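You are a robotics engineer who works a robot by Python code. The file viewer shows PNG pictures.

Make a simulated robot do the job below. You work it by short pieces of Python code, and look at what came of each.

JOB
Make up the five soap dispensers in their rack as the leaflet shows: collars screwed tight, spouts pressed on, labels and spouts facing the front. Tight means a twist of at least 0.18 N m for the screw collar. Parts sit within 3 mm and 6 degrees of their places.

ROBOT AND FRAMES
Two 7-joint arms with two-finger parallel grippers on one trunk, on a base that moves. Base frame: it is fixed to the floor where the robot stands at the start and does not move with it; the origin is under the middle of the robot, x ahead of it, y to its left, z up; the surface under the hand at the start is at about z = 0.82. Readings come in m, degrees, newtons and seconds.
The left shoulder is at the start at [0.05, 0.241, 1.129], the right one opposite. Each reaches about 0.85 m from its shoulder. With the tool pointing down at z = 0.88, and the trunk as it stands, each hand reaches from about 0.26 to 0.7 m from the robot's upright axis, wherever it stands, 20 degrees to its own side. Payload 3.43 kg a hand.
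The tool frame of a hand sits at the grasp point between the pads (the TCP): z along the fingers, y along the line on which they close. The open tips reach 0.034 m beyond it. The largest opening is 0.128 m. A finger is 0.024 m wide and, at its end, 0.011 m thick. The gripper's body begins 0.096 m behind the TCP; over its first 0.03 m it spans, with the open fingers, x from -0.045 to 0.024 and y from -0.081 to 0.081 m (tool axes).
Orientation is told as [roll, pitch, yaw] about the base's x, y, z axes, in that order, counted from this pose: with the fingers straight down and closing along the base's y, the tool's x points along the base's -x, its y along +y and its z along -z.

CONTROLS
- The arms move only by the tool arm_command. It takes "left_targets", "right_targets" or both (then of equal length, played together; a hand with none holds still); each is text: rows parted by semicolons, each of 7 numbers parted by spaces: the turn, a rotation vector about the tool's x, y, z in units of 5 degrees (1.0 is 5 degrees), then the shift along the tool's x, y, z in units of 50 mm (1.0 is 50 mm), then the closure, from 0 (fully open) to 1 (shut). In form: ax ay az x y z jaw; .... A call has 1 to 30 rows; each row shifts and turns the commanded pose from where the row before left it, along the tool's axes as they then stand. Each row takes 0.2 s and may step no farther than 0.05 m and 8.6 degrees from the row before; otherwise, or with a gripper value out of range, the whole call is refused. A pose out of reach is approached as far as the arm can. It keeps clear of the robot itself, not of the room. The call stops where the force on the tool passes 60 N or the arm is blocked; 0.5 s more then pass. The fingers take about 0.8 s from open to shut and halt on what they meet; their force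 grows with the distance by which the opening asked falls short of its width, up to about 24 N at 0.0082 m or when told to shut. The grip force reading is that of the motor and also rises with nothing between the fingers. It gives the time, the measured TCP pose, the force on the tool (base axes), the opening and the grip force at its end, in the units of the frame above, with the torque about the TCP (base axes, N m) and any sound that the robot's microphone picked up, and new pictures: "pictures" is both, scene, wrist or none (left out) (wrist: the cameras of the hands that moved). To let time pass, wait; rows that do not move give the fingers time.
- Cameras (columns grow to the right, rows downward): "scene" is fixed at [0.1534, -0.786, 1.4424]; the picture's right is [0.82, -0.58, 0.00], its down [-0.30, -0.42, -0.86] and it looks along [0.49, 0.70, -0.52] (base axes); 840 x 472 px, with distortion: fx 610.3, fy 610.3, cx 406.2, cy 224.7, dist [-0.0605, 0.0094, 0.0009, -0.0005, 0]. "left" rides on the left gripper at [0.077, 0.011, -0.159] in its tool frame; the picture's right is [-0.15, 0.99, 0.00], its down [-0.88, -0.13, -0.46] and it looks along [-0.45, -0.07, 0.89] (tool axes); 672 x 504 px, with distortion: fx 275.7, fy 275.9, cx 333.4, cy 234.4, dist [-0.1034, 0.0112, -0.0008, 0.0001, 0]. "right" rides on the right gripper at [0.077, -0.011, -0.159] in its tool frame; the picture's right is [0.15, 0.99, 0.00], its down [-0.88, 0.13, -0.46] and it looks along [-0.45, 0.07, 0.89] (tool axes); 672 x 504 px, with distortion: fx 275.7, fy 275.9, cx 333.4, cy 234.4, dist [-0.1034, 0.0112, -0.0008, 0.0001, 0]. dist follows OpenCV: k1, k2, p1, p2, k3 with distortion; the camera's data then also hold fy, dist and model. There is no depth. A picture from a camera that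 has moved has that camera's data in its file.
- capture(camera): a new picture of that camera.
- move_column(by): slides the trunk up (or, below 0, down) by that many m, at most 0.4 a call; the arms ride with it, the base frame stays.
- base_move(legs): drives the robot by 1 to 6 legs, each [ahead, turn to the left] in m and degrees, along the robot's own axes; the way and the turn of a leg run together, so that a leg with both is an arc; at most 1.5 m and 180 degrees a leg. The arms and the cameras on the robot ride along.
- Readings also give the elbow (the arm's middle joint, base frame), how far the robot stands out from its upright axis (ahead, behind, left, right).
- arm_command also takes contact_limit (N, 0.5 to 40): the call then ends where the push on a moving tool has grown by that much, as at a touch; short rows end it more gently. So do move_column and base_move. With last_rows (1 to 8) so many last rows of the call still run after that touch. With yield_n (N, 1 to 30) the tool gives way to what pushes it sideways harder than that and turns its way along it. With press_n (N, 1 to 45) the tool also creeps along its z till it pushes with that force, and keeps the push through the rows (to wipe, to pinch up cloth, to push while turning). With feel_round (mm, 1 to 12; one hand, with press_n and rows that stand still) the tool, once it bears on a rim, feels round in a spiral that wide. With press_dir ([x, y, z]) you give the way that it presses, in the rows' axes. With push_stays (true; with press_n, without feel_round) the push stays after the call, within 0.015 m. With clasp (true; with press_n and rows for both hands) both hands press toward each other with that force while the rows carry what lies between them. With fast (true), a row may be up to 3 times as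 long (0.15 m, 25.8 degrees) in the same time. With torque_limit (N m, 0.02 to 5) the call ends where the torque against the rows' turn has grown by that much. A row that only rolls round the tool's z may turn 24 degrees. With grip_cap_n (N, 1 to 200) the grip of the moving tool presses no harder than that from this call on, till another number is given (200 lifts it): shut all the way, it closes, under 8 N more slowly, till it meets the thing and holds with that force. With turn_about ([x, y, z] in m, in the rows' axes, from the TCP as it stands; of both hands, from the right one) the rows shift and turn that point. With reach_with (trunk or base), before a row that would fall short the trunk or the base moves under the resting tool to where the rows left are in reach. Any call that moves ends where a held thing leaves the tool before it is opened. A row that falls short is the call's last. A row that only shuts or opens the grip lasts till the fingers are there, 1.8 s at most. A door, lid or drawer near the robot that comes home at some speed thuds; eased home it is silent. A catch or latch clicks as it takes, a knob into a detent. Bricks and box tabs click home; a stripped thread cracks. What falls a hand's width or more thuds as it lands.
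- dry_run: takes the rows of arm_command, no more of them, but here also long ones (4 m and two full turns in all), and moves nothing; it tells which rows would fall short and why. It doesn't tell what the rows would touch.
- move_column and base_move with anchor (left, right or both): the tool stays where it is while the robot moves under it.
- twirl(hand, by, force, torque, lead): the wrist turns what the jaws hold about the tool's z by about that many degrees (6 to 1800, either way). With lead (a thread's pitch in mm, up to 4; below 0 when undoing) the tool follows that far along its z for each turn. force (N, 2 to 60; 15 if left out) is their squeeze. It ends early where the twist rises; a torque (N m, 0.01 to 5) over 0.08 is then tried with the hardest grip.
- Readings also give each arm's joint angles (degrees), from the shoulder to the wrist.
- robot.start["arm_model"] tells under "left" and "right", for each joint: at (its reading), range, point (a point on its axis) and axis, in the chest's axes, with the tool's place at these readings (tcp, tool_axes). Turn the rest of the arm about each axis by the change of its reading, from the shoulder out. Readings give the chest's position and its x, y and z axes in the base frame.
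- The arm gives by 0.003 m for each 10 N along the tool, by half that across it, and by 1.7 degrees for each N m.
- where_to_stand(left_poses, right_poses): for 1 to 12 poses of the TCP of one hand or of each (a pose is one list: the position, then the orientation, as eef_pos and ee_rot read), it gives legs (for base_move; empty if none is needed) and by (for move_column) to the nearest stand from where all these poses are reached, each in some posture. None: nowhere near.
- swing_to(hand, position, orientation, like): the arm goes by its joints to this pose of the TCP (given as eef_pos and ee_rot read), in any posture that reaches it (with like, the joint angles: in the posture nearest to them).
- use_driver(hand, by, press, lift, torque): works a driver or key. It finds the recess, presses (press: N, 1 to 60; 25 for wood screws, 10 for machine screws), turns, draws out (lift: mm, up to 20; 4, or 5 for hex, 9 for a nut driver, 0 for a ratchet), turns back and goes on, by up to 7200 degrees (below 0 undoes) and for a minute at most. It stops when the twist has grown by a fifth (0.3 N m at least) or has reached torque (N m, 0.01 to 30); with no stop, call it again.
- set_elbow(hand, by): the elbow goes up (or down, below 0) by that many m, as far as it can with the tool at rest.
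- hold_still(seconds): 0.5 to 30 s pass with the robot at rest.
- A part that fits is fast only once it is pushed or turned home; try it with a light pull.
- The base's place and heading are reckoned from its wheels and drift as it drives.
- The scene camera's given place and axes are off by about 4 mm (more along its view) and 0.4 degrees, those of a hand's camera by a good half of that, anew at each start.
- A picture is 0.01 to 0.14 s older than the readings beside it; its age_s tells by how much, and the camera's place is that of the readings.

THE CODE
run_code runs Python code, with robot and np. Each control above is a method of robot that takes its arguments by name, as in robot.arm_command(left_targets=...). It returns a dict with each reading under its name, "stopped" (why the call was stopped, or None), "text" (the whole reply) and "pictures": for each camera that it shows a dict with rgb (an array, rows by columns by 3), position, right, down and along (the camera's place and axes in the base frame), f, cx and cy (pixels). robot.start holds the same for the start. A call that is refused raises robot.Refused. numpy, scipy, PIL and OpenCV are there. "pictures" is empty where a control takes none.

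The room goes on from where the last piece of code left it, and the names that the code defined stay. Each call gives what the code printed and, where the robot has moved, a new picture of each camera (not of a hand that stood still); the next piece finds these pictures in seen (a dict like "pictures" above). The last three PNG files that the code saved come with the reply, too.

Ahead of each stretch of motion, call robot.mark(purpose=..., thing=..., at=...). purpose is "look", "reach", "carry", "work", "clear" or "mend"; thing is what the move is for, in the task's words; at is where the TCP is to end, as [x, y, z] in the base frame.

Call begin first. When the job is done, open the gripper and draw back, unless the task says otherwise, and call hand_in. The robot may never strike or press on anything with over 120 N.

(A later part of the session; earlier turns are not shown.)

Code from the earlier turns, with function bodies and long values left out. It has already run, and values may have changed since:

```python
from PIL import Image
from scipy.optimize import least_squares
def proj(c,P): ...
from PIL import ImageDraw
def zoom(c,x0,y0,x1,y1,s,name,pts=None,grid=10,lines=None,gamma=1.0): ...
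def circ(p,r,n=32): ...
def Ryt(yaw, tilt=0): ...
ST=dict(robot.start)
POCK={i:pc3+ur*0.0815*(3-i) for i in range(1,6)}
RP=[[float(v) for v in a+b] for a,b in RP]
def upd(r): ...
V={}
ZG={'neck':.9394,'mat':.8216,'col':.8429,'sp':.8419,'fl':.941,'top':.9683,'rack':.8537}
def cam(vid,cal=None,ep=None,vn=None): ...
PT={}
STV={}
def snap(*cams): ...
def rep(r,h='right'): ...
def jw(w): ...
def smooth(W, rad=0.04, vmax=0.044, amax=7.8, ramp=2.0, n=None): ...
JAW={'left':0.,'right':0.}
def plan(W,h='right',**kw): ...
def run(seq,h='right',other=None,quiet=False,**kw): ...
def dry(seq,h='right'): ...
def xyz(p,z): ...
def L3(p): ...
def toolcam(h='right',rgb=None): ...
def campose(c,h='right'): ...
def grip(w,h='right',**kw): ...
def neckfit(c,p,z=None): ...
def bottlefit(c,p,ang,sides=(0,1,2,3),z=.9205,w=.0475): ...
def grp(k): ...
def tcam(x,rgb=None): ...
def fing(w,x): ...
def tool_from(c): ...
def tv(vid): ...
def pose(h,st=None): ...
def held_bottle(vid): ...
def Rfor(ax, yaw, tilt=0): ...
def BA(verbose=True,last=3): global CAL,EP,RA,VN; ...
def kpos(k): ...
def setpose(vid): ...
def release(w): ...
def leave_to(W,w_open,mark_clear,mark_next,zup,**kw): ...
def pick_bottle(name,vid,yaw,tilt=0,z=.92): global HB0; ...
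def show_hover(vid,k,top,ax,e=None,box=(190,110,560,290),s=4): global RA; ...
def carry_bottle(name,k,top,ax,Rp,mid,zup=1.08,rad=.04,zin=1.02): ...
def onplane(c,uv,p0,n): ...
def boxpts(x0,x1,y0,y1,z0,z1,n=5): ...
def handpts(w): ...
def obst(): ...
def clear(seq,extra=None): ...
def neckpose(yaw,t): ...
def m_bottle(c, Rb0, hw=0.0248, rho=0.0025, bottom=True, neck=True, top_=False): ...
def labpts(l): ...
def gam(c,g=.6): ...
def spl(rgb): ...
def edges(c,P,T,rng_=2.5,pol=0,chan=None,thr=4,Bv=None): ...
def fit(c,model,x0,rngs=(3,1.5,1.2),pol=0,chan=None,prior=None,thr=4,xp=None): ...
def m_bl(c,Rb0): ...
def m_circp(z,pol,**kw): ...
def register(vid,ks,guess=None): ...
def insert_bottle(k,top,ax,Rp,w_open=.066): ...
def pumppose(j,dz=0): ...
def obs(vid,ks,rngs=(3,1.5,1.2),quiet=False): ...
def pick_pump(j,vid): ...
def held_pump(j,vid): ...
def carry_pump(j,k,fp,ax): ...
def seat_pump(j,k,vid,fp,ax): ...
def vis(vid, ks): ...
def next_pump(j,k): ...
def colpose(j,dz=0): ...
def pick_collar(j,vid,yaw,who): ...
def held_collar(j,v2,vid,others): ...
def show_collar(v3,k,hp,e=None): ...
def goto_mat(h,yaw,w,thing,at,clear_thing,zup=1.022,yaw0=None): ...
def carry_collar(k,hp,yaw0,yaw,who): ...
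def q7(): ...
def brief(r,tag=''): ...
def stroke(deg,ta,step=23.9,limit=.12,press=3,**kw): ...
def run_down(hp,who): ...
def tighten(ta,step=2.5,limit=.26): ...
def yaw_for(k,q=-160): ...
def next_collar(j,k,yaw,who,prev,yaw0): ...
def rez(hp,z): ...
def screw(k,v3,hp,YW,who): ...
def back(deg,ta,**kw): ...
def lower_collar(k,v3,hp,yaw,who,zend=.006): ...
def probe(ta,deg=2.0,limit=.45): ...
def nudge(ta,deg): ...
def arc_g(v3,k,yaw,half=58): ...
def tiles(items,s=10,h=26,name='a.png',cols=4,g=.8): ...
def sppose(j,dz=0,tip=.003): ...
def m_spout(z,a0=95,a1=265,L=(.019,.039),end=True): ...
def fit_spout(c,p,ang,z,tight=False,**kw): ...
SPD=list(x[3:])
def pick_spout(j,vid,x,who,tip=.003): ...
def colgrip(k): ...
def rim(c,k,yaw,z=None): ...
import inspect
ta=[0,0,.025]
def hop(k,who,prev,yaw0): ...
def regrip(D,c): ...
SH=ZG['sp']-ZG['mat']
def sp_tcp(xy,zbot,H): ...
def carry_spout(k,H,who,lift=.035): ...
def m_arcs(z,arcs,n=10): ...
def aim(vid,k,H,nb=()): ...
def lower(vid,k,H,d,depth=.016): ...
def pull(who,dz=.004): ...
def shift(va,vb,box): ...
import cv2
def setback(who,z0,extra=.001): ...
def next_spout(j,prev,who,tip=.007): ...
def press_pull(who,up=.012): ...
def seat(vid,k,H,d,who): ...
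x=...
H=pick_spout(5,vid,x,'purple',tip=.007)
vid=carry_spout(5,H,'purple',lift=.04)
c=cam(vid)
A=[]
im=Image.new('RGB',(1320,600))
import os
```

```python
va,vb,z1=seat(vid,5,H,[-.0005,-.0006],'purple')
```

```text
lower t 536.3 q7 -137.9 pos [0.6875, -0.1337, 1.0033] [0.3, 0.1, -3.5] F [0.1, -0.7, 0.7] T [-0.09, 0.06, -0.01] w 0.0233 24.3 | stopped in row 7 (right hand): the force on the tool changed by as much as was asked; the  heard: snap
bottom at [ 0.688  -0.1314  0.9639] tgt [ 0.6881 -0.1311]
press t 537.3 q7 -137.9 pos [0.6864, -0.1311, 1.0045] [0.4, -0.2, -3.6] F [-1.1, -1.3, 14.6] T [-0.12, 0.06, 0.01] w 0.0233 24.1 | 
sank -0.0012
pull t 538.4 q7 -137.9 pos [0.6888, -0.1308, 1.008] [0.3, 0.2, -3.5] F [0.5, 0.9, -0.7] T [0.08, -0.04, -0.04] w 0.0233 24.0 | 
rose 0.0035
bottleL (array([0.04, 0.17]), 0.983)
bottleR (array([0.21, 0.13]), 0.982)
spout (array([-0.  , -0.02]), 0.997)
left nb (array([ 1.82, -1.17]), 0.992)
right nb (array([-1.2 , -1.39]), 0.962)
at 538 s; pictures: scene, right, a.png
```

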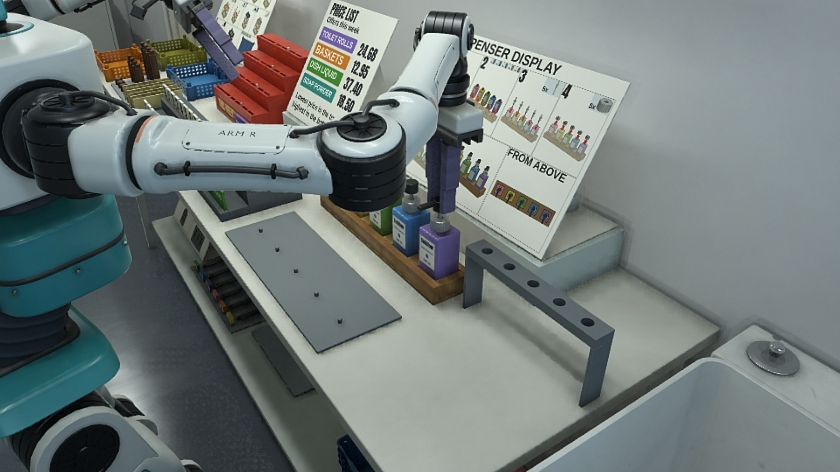

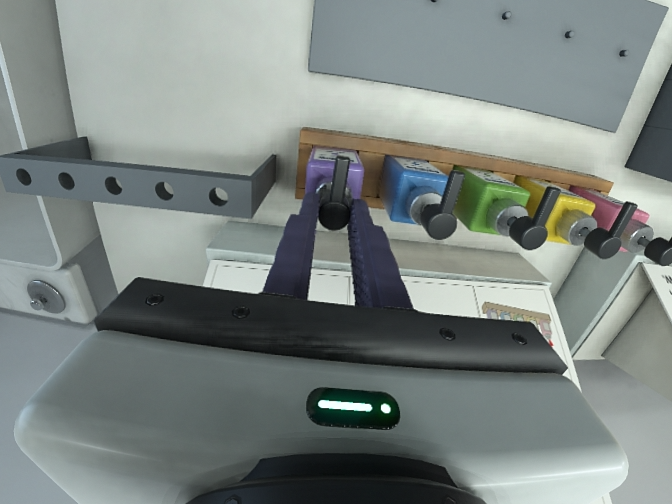

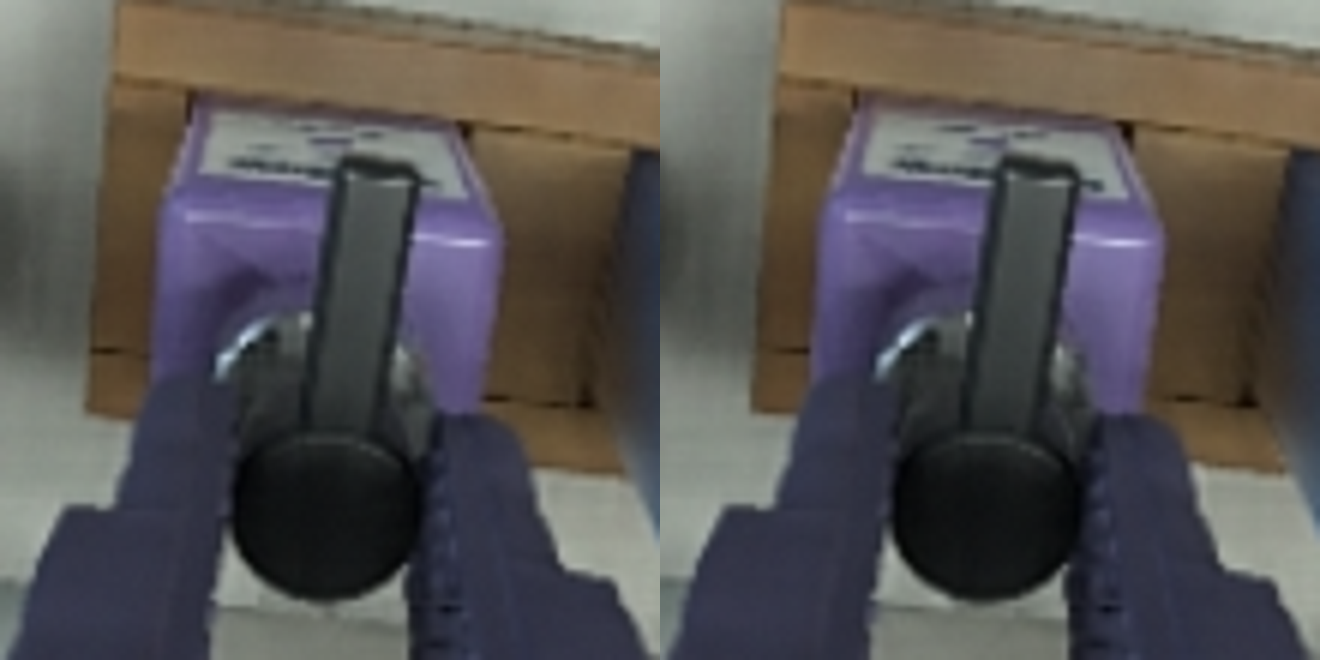

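```python
r=setback('purple',z1-.0003)
if abs(ST['right_eef_pos'][2]-z1)<.0025:
    end=np.array([.60,-.06,1.135])
    robot.mark(purpose='clear',thing='spout of the purple bottle',at=L3(end))
    r=upd(robot.arm_command(right_targets='0 0 0 0 0 0 %.4f'%jw(.040),pictures='none')); JAW['right']=jw(.040); brief(r,'open')
    p,R=pose('right')
    s=plan([(xyz(p,1.06),R,jw(.044)),(end,Ryt(-3),0.0)],rad=[.02],vmax=.032,amax=8.3); d=dry(s); print(len(s),d)
    if d.startswith('every'):
        r=run(s); fi=snap('right','left','scene'); print(fi)
        Image.fromarray(V['%dleft'%fi][1]['rgb']).save('l.png')
```

```text
down t 539.4 q7 -137.9 pos [0.6883, -0.1309, 1.0039] [0.4, 0.2, -3.5] F [-0.2, -0.2, 1.5] T [0.11, -0.06, -0.03] w 0.0233 23.9 | 
open t 540.1 q7 -137.9 pos [0.6883, -0.132, 1.0032] [0.4, 0.2, -3.5] F [0.6, -0.2, 0.4] T [0.01, 0.01, 0.01] w 0.0403 0.0 | 
8 every row is in reach
t 542.2 stop: None pos [0.5975, -0.0595, 1.1348] [-0.2, -0.2, -3.1] F [0.2, -0.4, 0.3] T [0.0, 0.01, 0.02] w 0.1279 0.1 q [116.0, 55.8, -90.9, 98.1, -72.3, 108.0, -117.6] cz 1.1899
   >> right joints allow a turn about the tool's z of: [300.0, -50.0]
   >> stops so far: 1, the hardest at 62 N
94
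at 542 s; pictures: scene, right, l.png
```

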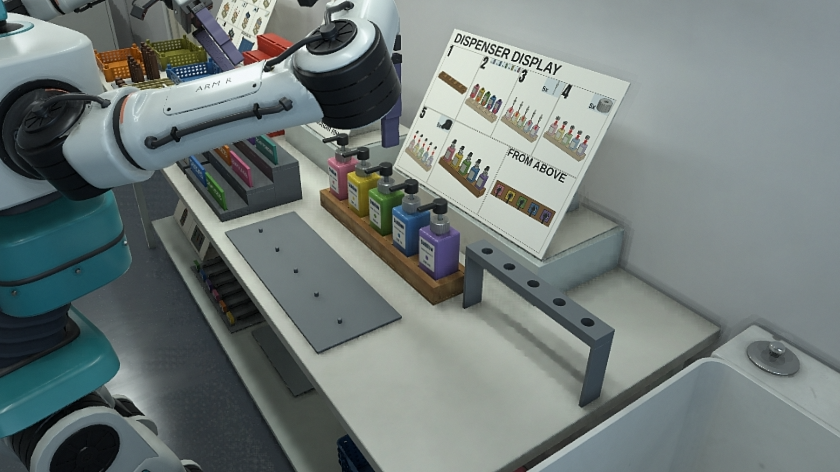

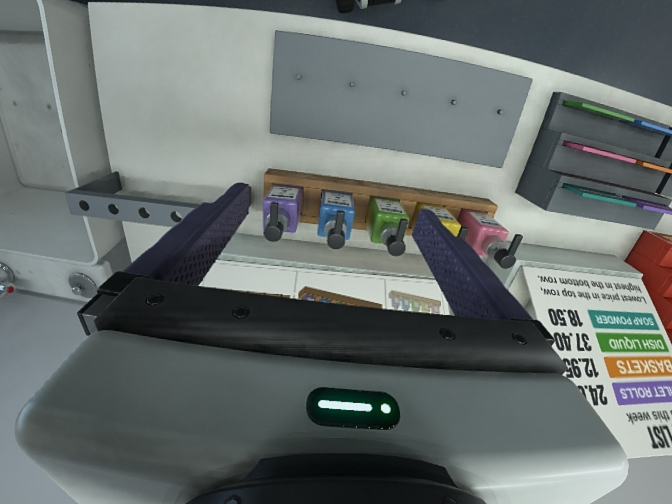

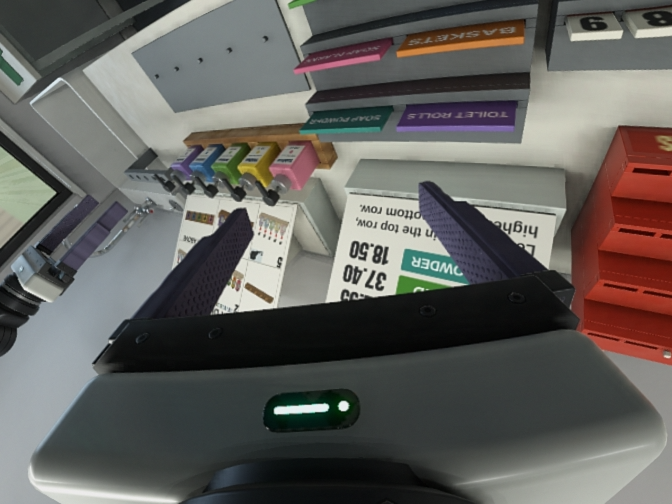

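```python
print([(k,STV[int(k[:-5])]['clock']) for k in V if k.endswith('right') and int(k[:-5])>=66])
zs=ZG['topR']-.0103+SH
res={}
for v,ks in [('76right',[1]),('81right',[1,2]),('86right',[2,3]),('91right',[3,4]),('94right',[1,3,4,5])]:
    c=gam(cam(v),.7) if 'g' in inspect.signature(gam).parameters else gam(cam(v))
    for k in ks:
        x,m,e=fit(c,m_spout(zs,a0=95,a1=265,L=(.022,.039)),[*PT['d%d'%k][:2],np.radians(177)]+SPD,rngs=(3,2,1.2),prior=[.003,.003,.1,.0005,.0005,.001],thr=2.5)
        print(v,k,((x[:2]-PT['d%d'%k][:2])*1000).round(1),round(np.degrees(x[2]),1),(x[3:]*1000).round(1),round(m,2))
zoom(cam('94scene'),300,115,490,315,5,'a.png',grid=0)
zoom(cam('94right'),250,160,540,280,4,'b.png',grid=0)
```

```text
[('66right', 477.9), ('67right', 480.3), ('68right', 483.4), ('69right', 483.9), ('70right', 483.9), ('71right', 484.6), ('72right', 484.6), ('73right', 485.5), ('74right', 489.6), ('75right', 491.8), ('76right', 494.2), ('77right', 497.1), ('78right', 498.1), ('79right', 503.5), ('80right', 506.1), ('81right', 509.3), ('82right', 512.2), ('83right', 513.3), ('84right', 517.6), ('85right', 519.6), ('86right', 522.1), ('87right', 525.0), ('88right', 526.0), ('89right', 530.1), ('90right', 532.0), ('91right', 534.5), ('92right', 537.3), ('93right', 538.4), ('94right', 542.2)]
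76right 1 [-0.6  0.4] 176.6 [12.1  5.7 41.5] 0.07
81right 1 [ 0.3 -1. ] 176.9 [12.3  6.6 41.3] 0.07
81right 2 [ 0.4 -0.6] 177.0 [11.9  5.7 41. ] 0.07
86right 2 [-1.1 -1.2] 177.4 [12.   6.7 41.2] 0.07
86right 3 [-1.9 -0.7] 177.7 [12.   5.7 40.8] 0.11
91right 3 [-1.4 -0.5] 177.6 [12.4  6.7 41.5] 0.08
91right 4 [-1.   0.1] 179.0 [12.1  4.7 41.3] 0.14
94right 1 [-0.7 -1.3] 177.0 [12.5  6.6 41.9] 0.09
94right 3 [-0.4 -1.1] 177.6 [11.7  5.2 42.2] 0.07
94right 4 [-0.1 -0.3] 176.7 [11.6  5.  42.4] 0.07
94right 5 [-0.3 -0.7] 177.3 [11.6  5.  42. ] 0.08
at 542 s; pictures: a.png, b.png
```

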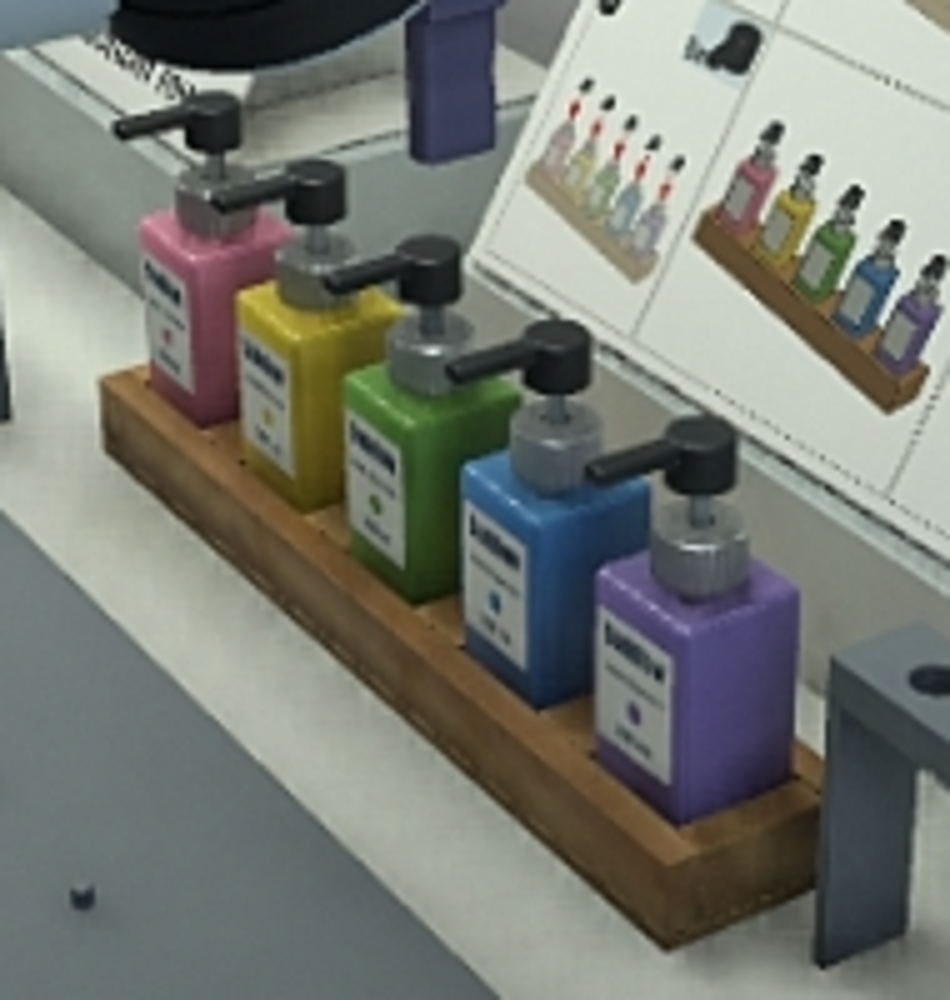

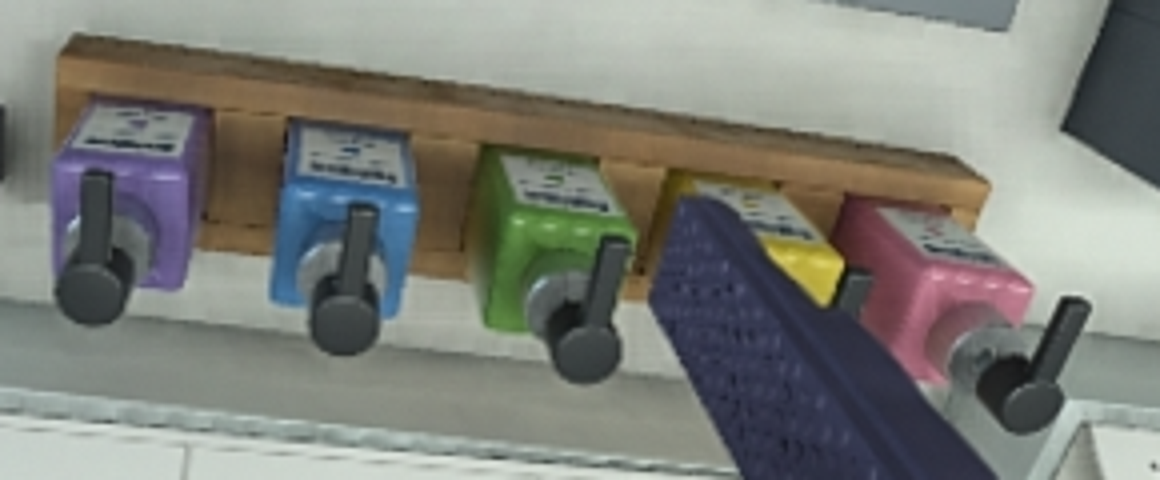

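```python
def front(v,k):
    c=cam(v); o=PT['d%d'%k]; z=.9205
    def M(x):
        a=x[0]; u=np.array([np.cos(a),np.sin(a),0]); w=np.array([-u[1],u[0],0]); s=np.r_[np.linspace(-.017,-.008,6),np.linspace(.008,.017,6)]
        return xyz(o,z)+u*x[1]+s[:,None]*w,np.tile(w,(12,1))
    x,m,e=fit(c,M,[np.radians(177),.0235],rngs=(2.5,1.5,1.2),prior=[.2,.003]); return round(np.degrees(x[0]),1),round(m,2),len(e)
for v,ks in [('76right',[1]),('81right',[2]),('86right',[3]),('91right',[4]),('93right',[5,4]),('94right',[1,3,4,5])]:
    for k in ks:
        try: print(v,k,front(v,k))
        except Exception as ex: print(v,k,'?',ex)
# spout heights from the fixed camera: top of the body along each stem's axis
cs=cam('94scene')
zoom(cs,315,125,465,260,6,'a.png',grid=0,lines=[proj(cs,circ(xyz(PT['d%d'%k],zs),.0118)) for k in range(1,6)]+[proj(cs,circ(xyz(PT['d%d'%k],ZG['colR']),.0152)) for k in range(1,6)])
```

```text
76right 1 (np.float64(166.6), np.float64(0.26), 12)
81right 2 (np.float64(176.4), np.float64(0.18), 12)
86right 3 (np.float64(187.0), np.float64(0.24), 12)
91right 4 (np.float64(173.7), np.float64(0.28), 11)
93right 5 (np.float64(182.1), np.float64(0.13), 11)
93right 4 (np.float64(173.8), np.float64(0.33), 12)
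94right 1 (np.float64(168.9), np.float64(0.22), 12)
94right 3 (np.float64(177.5), np.float64(0.14), 12)
94right 4 (np.float64(177.5), np.float64(0.1), 12)
94right 5 (np.float64(179.6), np.float64(0.08), 12)
at 542 s; pictures: a.png
```

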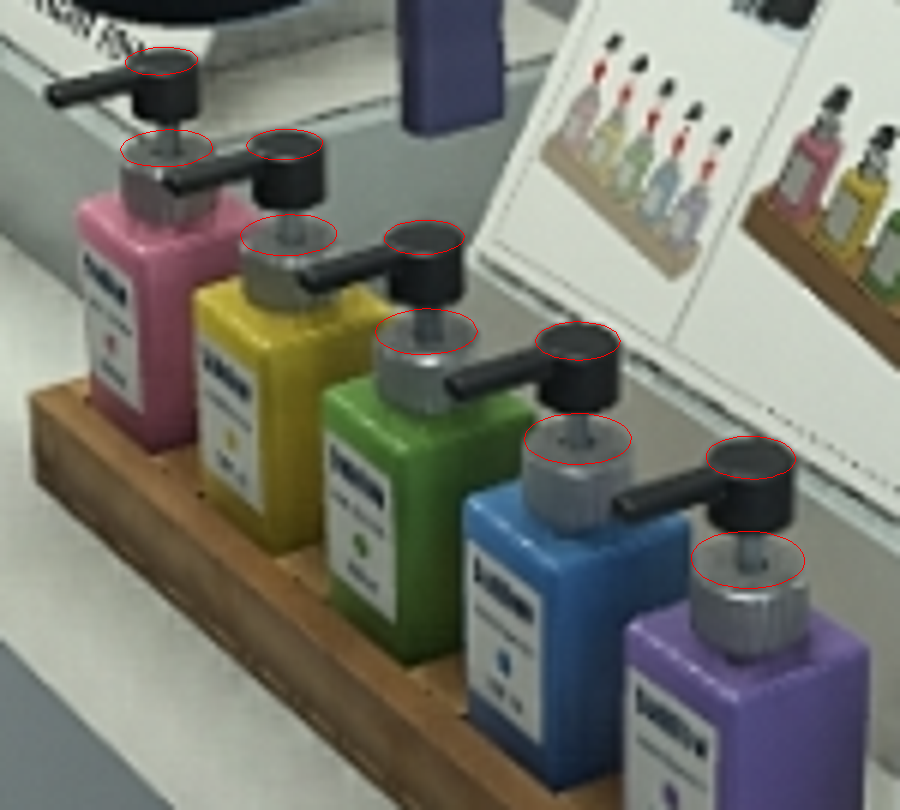

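```python
def rect(v,k,z,S=7000,W=420):
    c=cam(v); o=xyz(PT['d%d'%k],z); a=np.radians(177.76); u=np.array([np.cos(a),np.sin(a),0]); w=np.array([u[1],-u[0],0])
    jj,ii=np.meshgrid(np.arange(W),np.arange(W)); P=o+((jj-W/2)/S)[...,None]*w+((W/2-ii)/S+.006)[...,None]*u
    uv=proj(c,P.reshape(-1,3)).reshape(W,W,2).astype(np.float32)
    return cv2.remap(c['rgb'],uv[...,0],uv[...,1],cv2.INTER_CUBIC)
A=[rect(v,k,.9205) for v,k in [('76right',1),('81right',2),('86right',3),('91right',4),('94right',5),('94right',4)]]
im=Image.fromarray(np.vstack([np.hstack(A[:3]),np.hstack(A[3:])])); d=ImageDraw.Draw(im)
for y in (50,70,90,110,470,490,510,530): d.line([(0,y),(1260,y)],fill=(255,0,0))
im.save('a.png')
# bright ridge of the front top edge -> angle
for (v,k),a in zip([('76right',1),('81right',2),('86right',3),('91right',4),('94right',5),('94right',4)],A):
    g=a.astype(float).min(2); xs=np.r_[np.arange(90,331,6)]; pr=cv2.GaussianBlur(g,(0,0),3)
    best=[]
    for t in np.arange(-8,8.01,.25):
        for y0 in range(80,125):
            ys=(y0+np.tan(np.radians(t))*(xs-210)).round().astype(int); best.append((np.median(2*pr[ys,xs]-pr[ys-12,xs]-pr[ys+12,xs]),t,y0))
    best.sort(reverse=True); print(v,k,'turn vs rack',np.mean([b[1] for b in best[:10]]).round(1),best[0])
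```

```text
76right 1 turn vs rack 1.2 (np.float64(43.05603302496418), np.float64(1.0), 111)
81right 2 turn vs rack 2.1 (np.float64(53.45099491860913), np.float64(2.0), 80)
86right 3 turn vs rack 1.0 (np.float64(59.28303964035756), np.float64(1.0), 110)
91right 4 turn vs rack 0.2 (np.float64(60.695929894668), np.float64(0.25), 111)
94right 5 turn vs rack 2.9 (np.float64(33.32346506633136), np.float64(3.0), 119)
94right 4 turn vs rack -3.8 (np.float64(36.96394585916177), np.float64(-3.5), 116)
at 542 s; pictures: a.png
```

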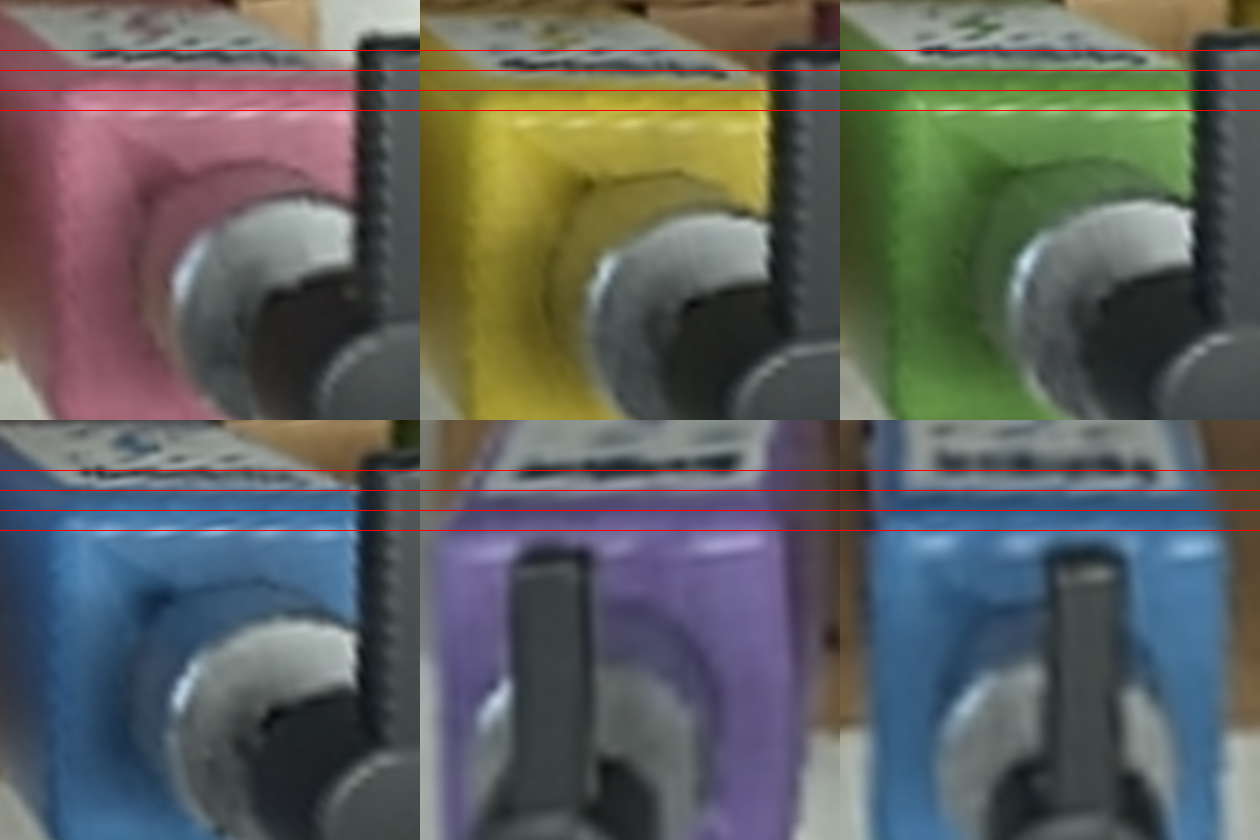

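```python
print([(k,STV[int(k[:-5])]['clock']) for k in V if k.endswith('right') and 36<=int(k[:-5])<=50])
vs=['41right','42right','45right','47right','50right','81right','86right','91right']
A=[rect(v,5,.9205,S=4500,W=330) for v in vs]
im=Image.fromarray(np.vstack([np.hstack(A[:4]),np.hstack(A[4:])])); d=ImageDraw.Draw(im)
for y in (85,300,415,630): d.line([(0,y),(1320,y)],fill=(255,0,0))
im.save('a.png')
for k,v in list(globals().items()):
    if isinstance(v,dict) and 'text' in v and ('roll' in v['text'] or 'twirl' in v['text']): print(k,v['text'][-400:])
```

```text
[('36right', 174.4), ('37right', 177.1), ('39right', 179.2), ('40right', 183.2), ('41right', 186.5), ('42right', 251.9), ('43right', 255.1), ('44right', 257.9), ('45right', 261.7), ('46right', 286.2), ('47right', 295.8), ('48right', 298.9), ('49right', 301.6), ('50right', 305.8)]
at 542 s; pictures: a.png
```

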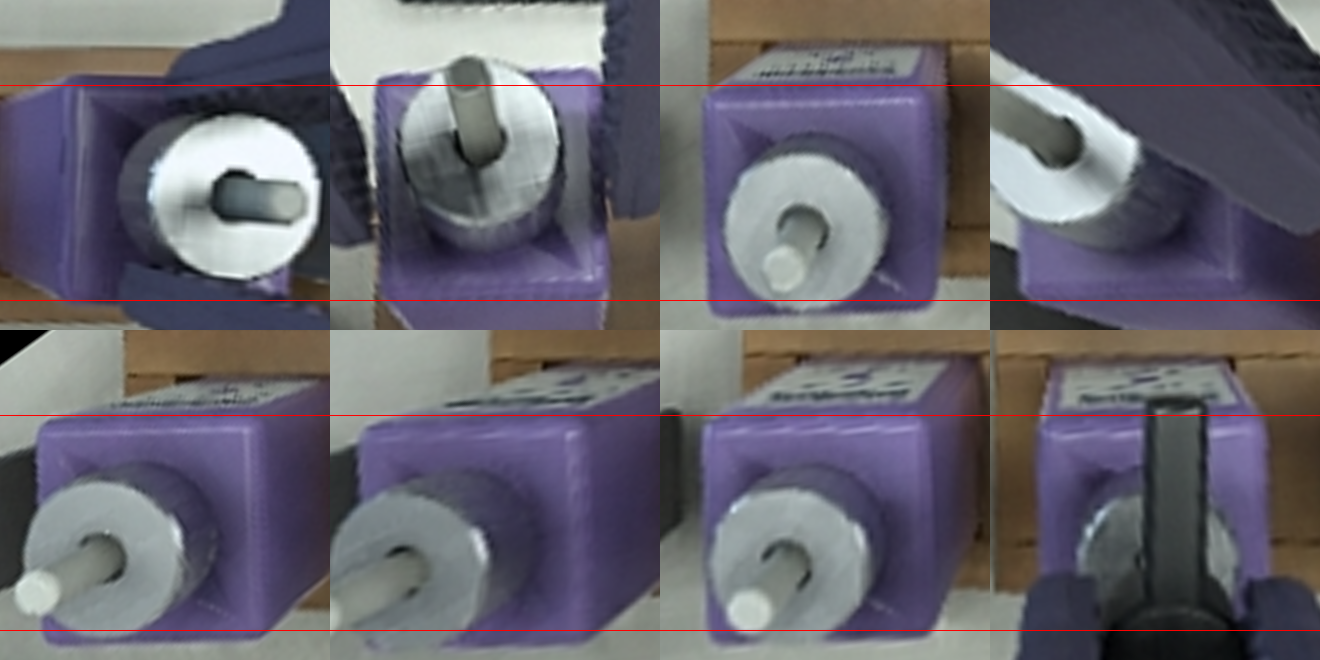

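```python
def backedge(v,k,smin=-.018,smax=.018):
    a=rect(v,k,.9205,S=6000,W=460).astype(float); g=cv2.GaussianBlur(a.min(2),(0,0),2)
    S=6000; xs=np.arange(int(230+smin*S),int(230+smax*S),3); ys=[]; X=[]
    for x in xs:
        col=g[385:452,x]; dcol=np.gradient(col); i=dcol.argmax()
        if 3<i<len(dcol)-4 and dcol[i]>3:
            w=dcol[i-3:i+4]; ys.append(385+i+(w*np.arange(-3,4)).sum()/w.sum()); X.append(x)
    X=np.array(X); ys=np.array(ys)
    if len(X)<15: return None
    s=least_squares(lambda p:p[0]+p[1]*(X-230)-ys,[np.median(ys),0],loss='cauchy',f_scale=1.)
    ok=np.abs(s.fun)<2
    return round(np.degrees(np.arctan(s.x[1])),1),int(ok.sum()),int(np.ptp(X[ok]))
for v,ks in [('45right',[5,3]),('50right',[5,4,2]),('54right',[4,3,1]),('59right',[3,2]),('67right',[2,3,4]),('76right',[3,4,5]),('81right',[4,5]),('86right',[5])]:
    print(v,[(k,backedge(v,k)) for k in ks])
A=[rect(v,k,.9205,S=6000,W=460) for v,k in [('45right',5),('86right',5),('81right',4),('76right',3),('67right',2),('50right',4)]]
im=Image.fromarray(np.vstack([np.hstack(A[:3]),np.hstack(A[3:])])); d=ImageDraw.Draw(im)
for y in (110,430,570,890): d.line([(0,y),(1380,y)],fill=(255,0,0))
im.save('a.png')
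print(POCK if len(str(POCK))<600 else str(POCK)[:600], RP)
```

```text
45right [(5, (np.float64(-2.0), 71, 213)), (3, None)]
50right [(5, (np.float64(-1.7), 72, 213)), (4, (np.float64(-0.6), 72, 213)), (2, None)]
54right [(4, (np.float64(-0.5), 72, 213)), (3, (np.float64(-0.6), 72, 213)), (1, None)]
59right [(3, (np.float64(-0.9), 72, 213)), (2, (np.float64(1.7), 70, 213))]
67right [(2, (np.float64(1.5), 38, 213)), (3, (np.float64(0.9), 55, 204)), (4, (np.float64(1.1), 63, 204))]
76right [(3, (np.float64(1.1), 45, 213)), (4, (np.float64(0.2), 59, 180)), (5, (np.float64(-1.3), 66, 213))]
81right [(4, (np.float64(0.4), 40, 213)), (5, (np.float64(-1.2), 59, 174))]
86right [(5, (np.float64(-1.8), 43, 213))]
{1: array([0.6964, 0.1991, 0.8537]), 2: array([0.6938, 0.1176, 0.8537]), 3: array([0.6913, 0.0362, 0.8537]), 4: array([ 0.6887, -0.0453,  0.8537]), 5: array([ 0.6862, -0.1268,  0.8537])} [[0.4875093878120363, -0.373401151807213, 0.93, 0.0, 0.0, 82.0], [0.6964042190156221, 0.19908407720661025, 0.99, 0.0, 0.0, 0.0], [0.4742950607466022, -0.2271802475408705, 0.93, 0.0, 0.0, 16.0], [0.8500286261163204, -0.3810914329832864, 0.93, 0.0, 0.0, -45.0], [0.6964042190156221, 0.19908407720661025, 1.11, 0.0, 0.0, 30.0], [0.69, -0.429, 1.1, 0.0, 0.0, 0.0]]
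at 542 s; pictures: a.png
```

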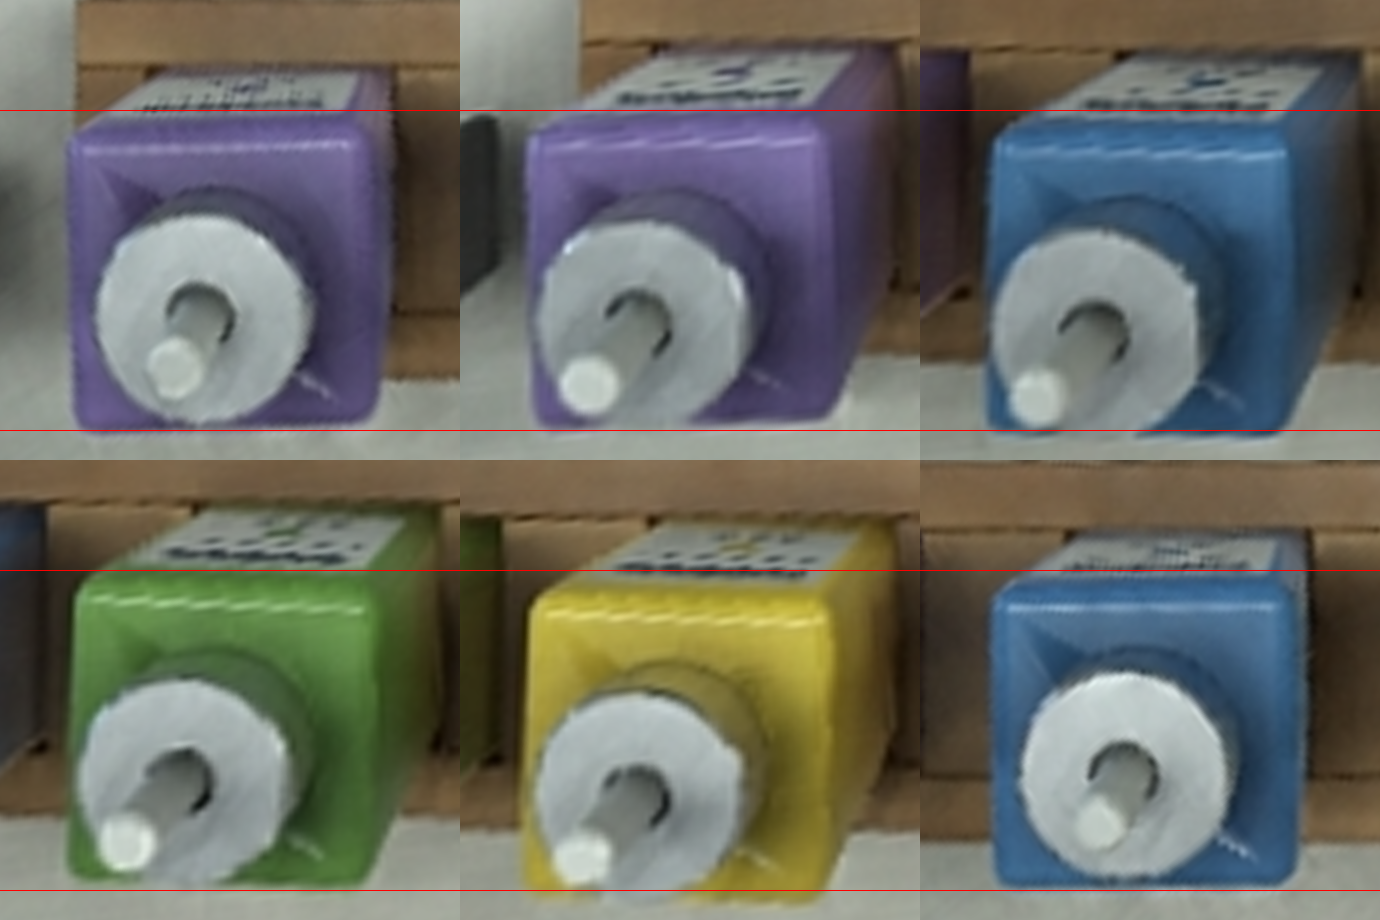

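```python
YW=3.3
tgt=xyz(PT['d5']+[-.0004,-.0006,0],.9745)
p,R=pose('right')
s=plan([(xyz(tgt,1.05),Ryt(YW),jw(.046)),(xyz(tgt,.9895),Ryt(YW),jw(.046))],rad=[.018],vmax=.028,amax=8.3); d=dry(s); print(len(s),d,[(q[0].round(3).tolist(),round(q[2],2)) for q in s])
if d.startswith('every'):
    robot.mark(purpose='mend',thing='collar of the purple bottle: check that it is tight',at=L3(tgt))
    r=run(s); vid='%dright'%snap('right'); c=cam(vid); pp,RR=tool_from(c)
    xs,e=fit_spout(gam(c),PT['d5'],177,zs,a0=110,a1=250,L=(.024,.039)); print(pp, xs[:2]-pp[:2])
    zoom(c,280,140,390,260,7,'a.png',pts=e,gamma=.7)
```

```text
9 every row is in reach [([0.607, -0.066, 1.13], np.float64(0.05)), ([0.622, -0.078, 1.115], np.float64(0.16)), ([0.639, -0.091, 1.098], np.float64(0.28)), ([0.656, -0.105, 1.082], np.float64(0.4)), ([0.672, -0.118, 1.066], np.float64(0.52)), ([0.686, -0.129, 1.046], np.float64(0.63)), ([0.688, -0.131, 1.019], np.float64(0.64)), ([0.688, -0.131, 0.998], np.float64(0.64)), ([0.688, -0.131, 0.99], np.float64(0.64))]
t 544.7 stop: None pos [0.684, -0.1338, 0.9872] [0.2, -0.2, 3.2] F [-0.4, 0.4, -0.3] T [-0.04, -0.03, -0.02] w 0.046 0.1 q [100.5, 59.8, -98.6, 85.1, -84.8, 90.8, -144.1] cz 1.1888
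   >> right joints allow a turn about the tool's z of: [310.0, -20.0]
   >> stops so far: 1, the hardest at 62 N
spout [ 0.6883 -0.1306] 176.8 [11.56  5.01 42.21] 0.06 45
[ 0.6859 -0.1321  0.9893] [0.0023 0.0016]
at 545 s; pictures: scene, right, a.png
```

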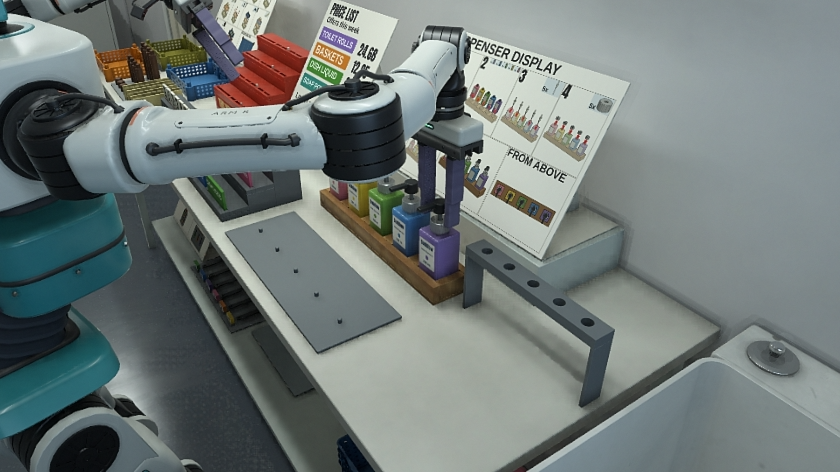

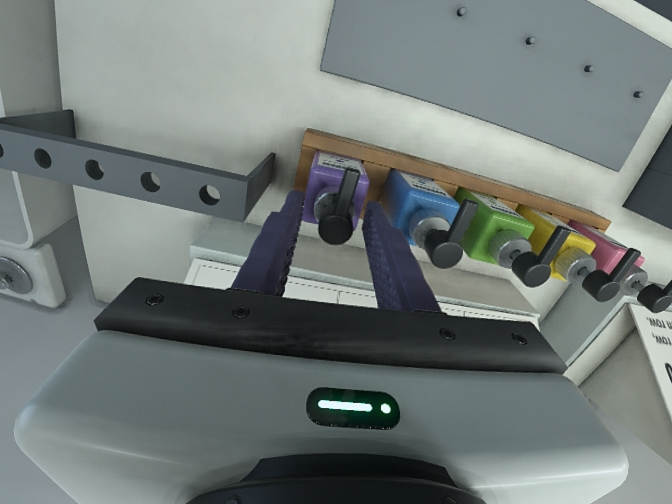

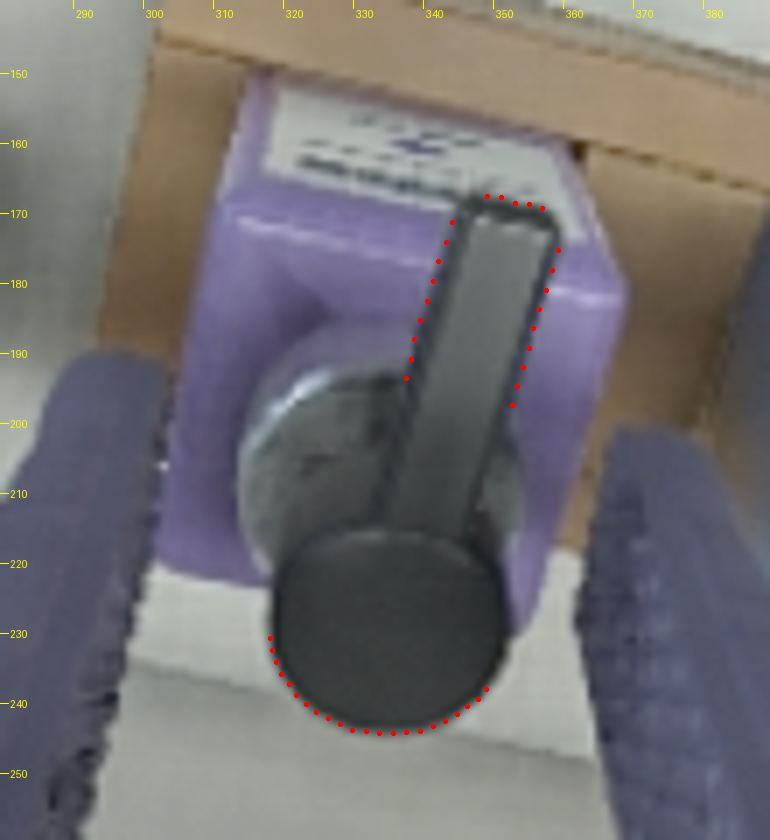

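```python
setpose(vid); g=xyz(pp+.8*xyz(xs[:2]-pp[:2],0),.9755)
r=run(plan([(g,Ryt(YW),JAW['right'])],vmax=.008,ramp=1),contact_limit=6,quiet=True); brief(r,'down')
if not r['stopped']:
    r=upd(robot.arm_command(right_targets='0 0 0 0 0 0 1',pictures='none',grip_cap_n=200)); JAW['right']=1.; brief(r,'grip')
    if np.linalg.norm(r['right_wrist_force'])<6 and .027<r['right_grip_width']<.033:
        a=q7()
        r=upd(robot.arm_command(right_targets='; '.join(['0 0 %.4f 0 0 0 1'%(1.25/5)]*20),torque_limit=.24,turn_about=ta,pictures='none')); brief(r,'tight'); print('turned',q7()-a)
```

```text
down t 545.9 q7 -144.1 pos [0.688, -0.1307, 0.9735] [-0.2, 0.2, 3.3] F [0.1, 0.2, -0.6] T [-0.02, 0.0, 0.01] w 0.046 0.0 | 
grip t 546.6 q7 -144.1 pos [0.6882, -0.1307, 0.974] [-0.2, 0.2, 3.3] F [-0.4, -0.5, 1.3] T [0.0, 0.0, -0.01] w 0.0298 24.1 | 
tight t 547.8 q7 -141.7 pos [0.6881, -0.1309, 0.974] [-0.1, 0.2, 1.0] F [0.9, -0.7, 0.7] T [0.0, 0.0, 0.0] w 0.0298 24.1 | stopped in row 4 (right hand): the torque grew by the amount asked; the commanded pose is 
turned 2.4000000000000057
at 548 s; pictures: scene, right
```

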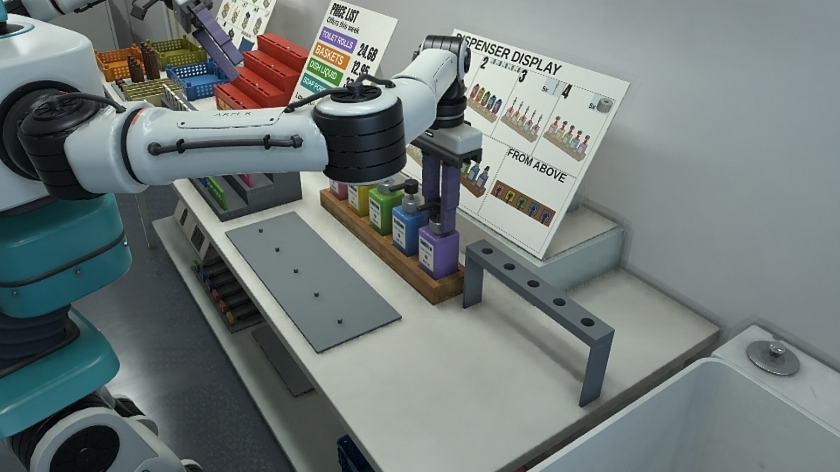

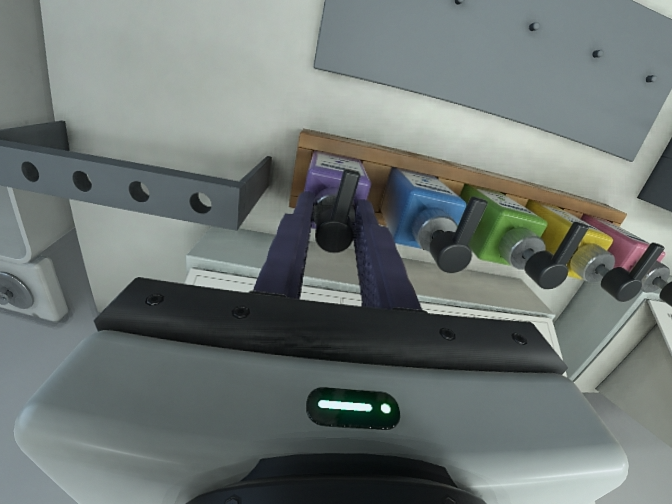

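```python
for d in (0.9,0.5,0.5,0.5,0.5):
    t=nudge(ta,d)
    if abs(t)>=.22 or ST['stopped']: break
```

```text
nudge 0.9 t 548.3 q7 -140.8 yaw -0.1 Tz 0.02 F [0.6, 0.6, 0.2] w 0.0298 None
nudge 0.5 t 548.6 q7 -140.6 yaw -0.2 Tz 0.25 F [0.8, -0.4, 0.0] w 0.0298 None
at 549 s; pictures: scene
```

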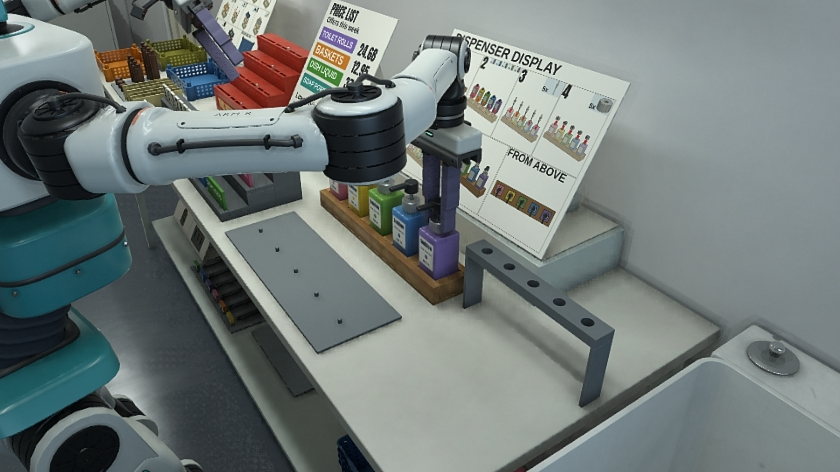

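```python
t=nudge(ta,-2.2)
end=np.array([.60,-.085,1.135])
robot.mark(purpose='clear',thing='collar of the purple bottle',at=L3(end))
r=upd(robot.arm_command(right_targets='0 0 0 0 0 0 %.4f'%jw(.046),pictures='none')); JAW['right']=jw(.046); brief(r,'open')
p,R=pose('right')
s=plan([(xyz(p,1.06),R,jw(.046)),(end,Ryt(0),0.0)],rad=[.02],vmax=.032,amax=8.3); d=dry(s); print(len(s),d)
if d.startswith('every'):
    r=run(s); fi=snap('right','left','scene'); v='%dright'%fi; c=gam(cam(v))
    for k in (1,2,3,4,5):
        x,m,e=fit(c,m_spout(zs,a0=95,a1=265,L=(.022,.039)),[*PT['d%d'%k][:2],np.radians(177)]+SPD,rngs=(3,2,1.2),prior=[.003,.003,.1,.0005,.0005,.001],thr=2.5)
        print(k,((x[:2]-PT['d%d'%k][:2])*1000).round(1),round(np.degrees(x[2]),1),(x[3:]*1000).round(1),round(m,2),len(e))
    zoom(cam('%dscene'%fi),300,115,490,315,5,'a.png',grid=0)
    zoom(cam(v),260,160,560,290,4,'b.png',grid=0)
```

```text
nudge -2.2 t 549.1 q7 -142.4 yaw 1.6 Tz 0.0 F [-0.2, 0.0, -0.2] w 0.0298 None
open t 549.9 q7 -142.5 pos [0.6882, -0.131, 0.9739] [0.0, 0.0, 1.6] F [-0.1, 0.3, 1.1] T [-0.02, 0.01, 0.01] w 0.0461 0.1 | 
9 every row is in reach
t 552.2 stop: None pos [0.599, -0.086, 1.1354] [-0.2, 0.1, 0.1] F [0.5, -0.5, 0.2] T [-0.01, 0.01, 0.0] w 0.128 0.1 q [116.7, 58.9, -91.1, 98.0, -72.8, 109.7, -123.9] cz 1.1864
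   >> right joints allow a turn about the tool's z of: [300.0, -50.0]
   >> stops so far: 1, the hardest at 62 N
1 [-0.3 -0.8] 176.8 [12.2  6.7 42.1] 0.06 43
2 [-1.3  1.1] 182.9 [ 9.8  7.4 41.1] 0.26 31
3 [-1.2 -0.9] 176.2 [12.1  8.2 39.3] 0.13 42
4 [-0.9 -0.1] 176.3 [11.8  5.1 42. ] 0.06 45
5 [-0.3 -0.4] 175.9 [11.9  5.  41.7] 0.08 45
at 552 s; pictures: scene, right, a.png, b.png
```

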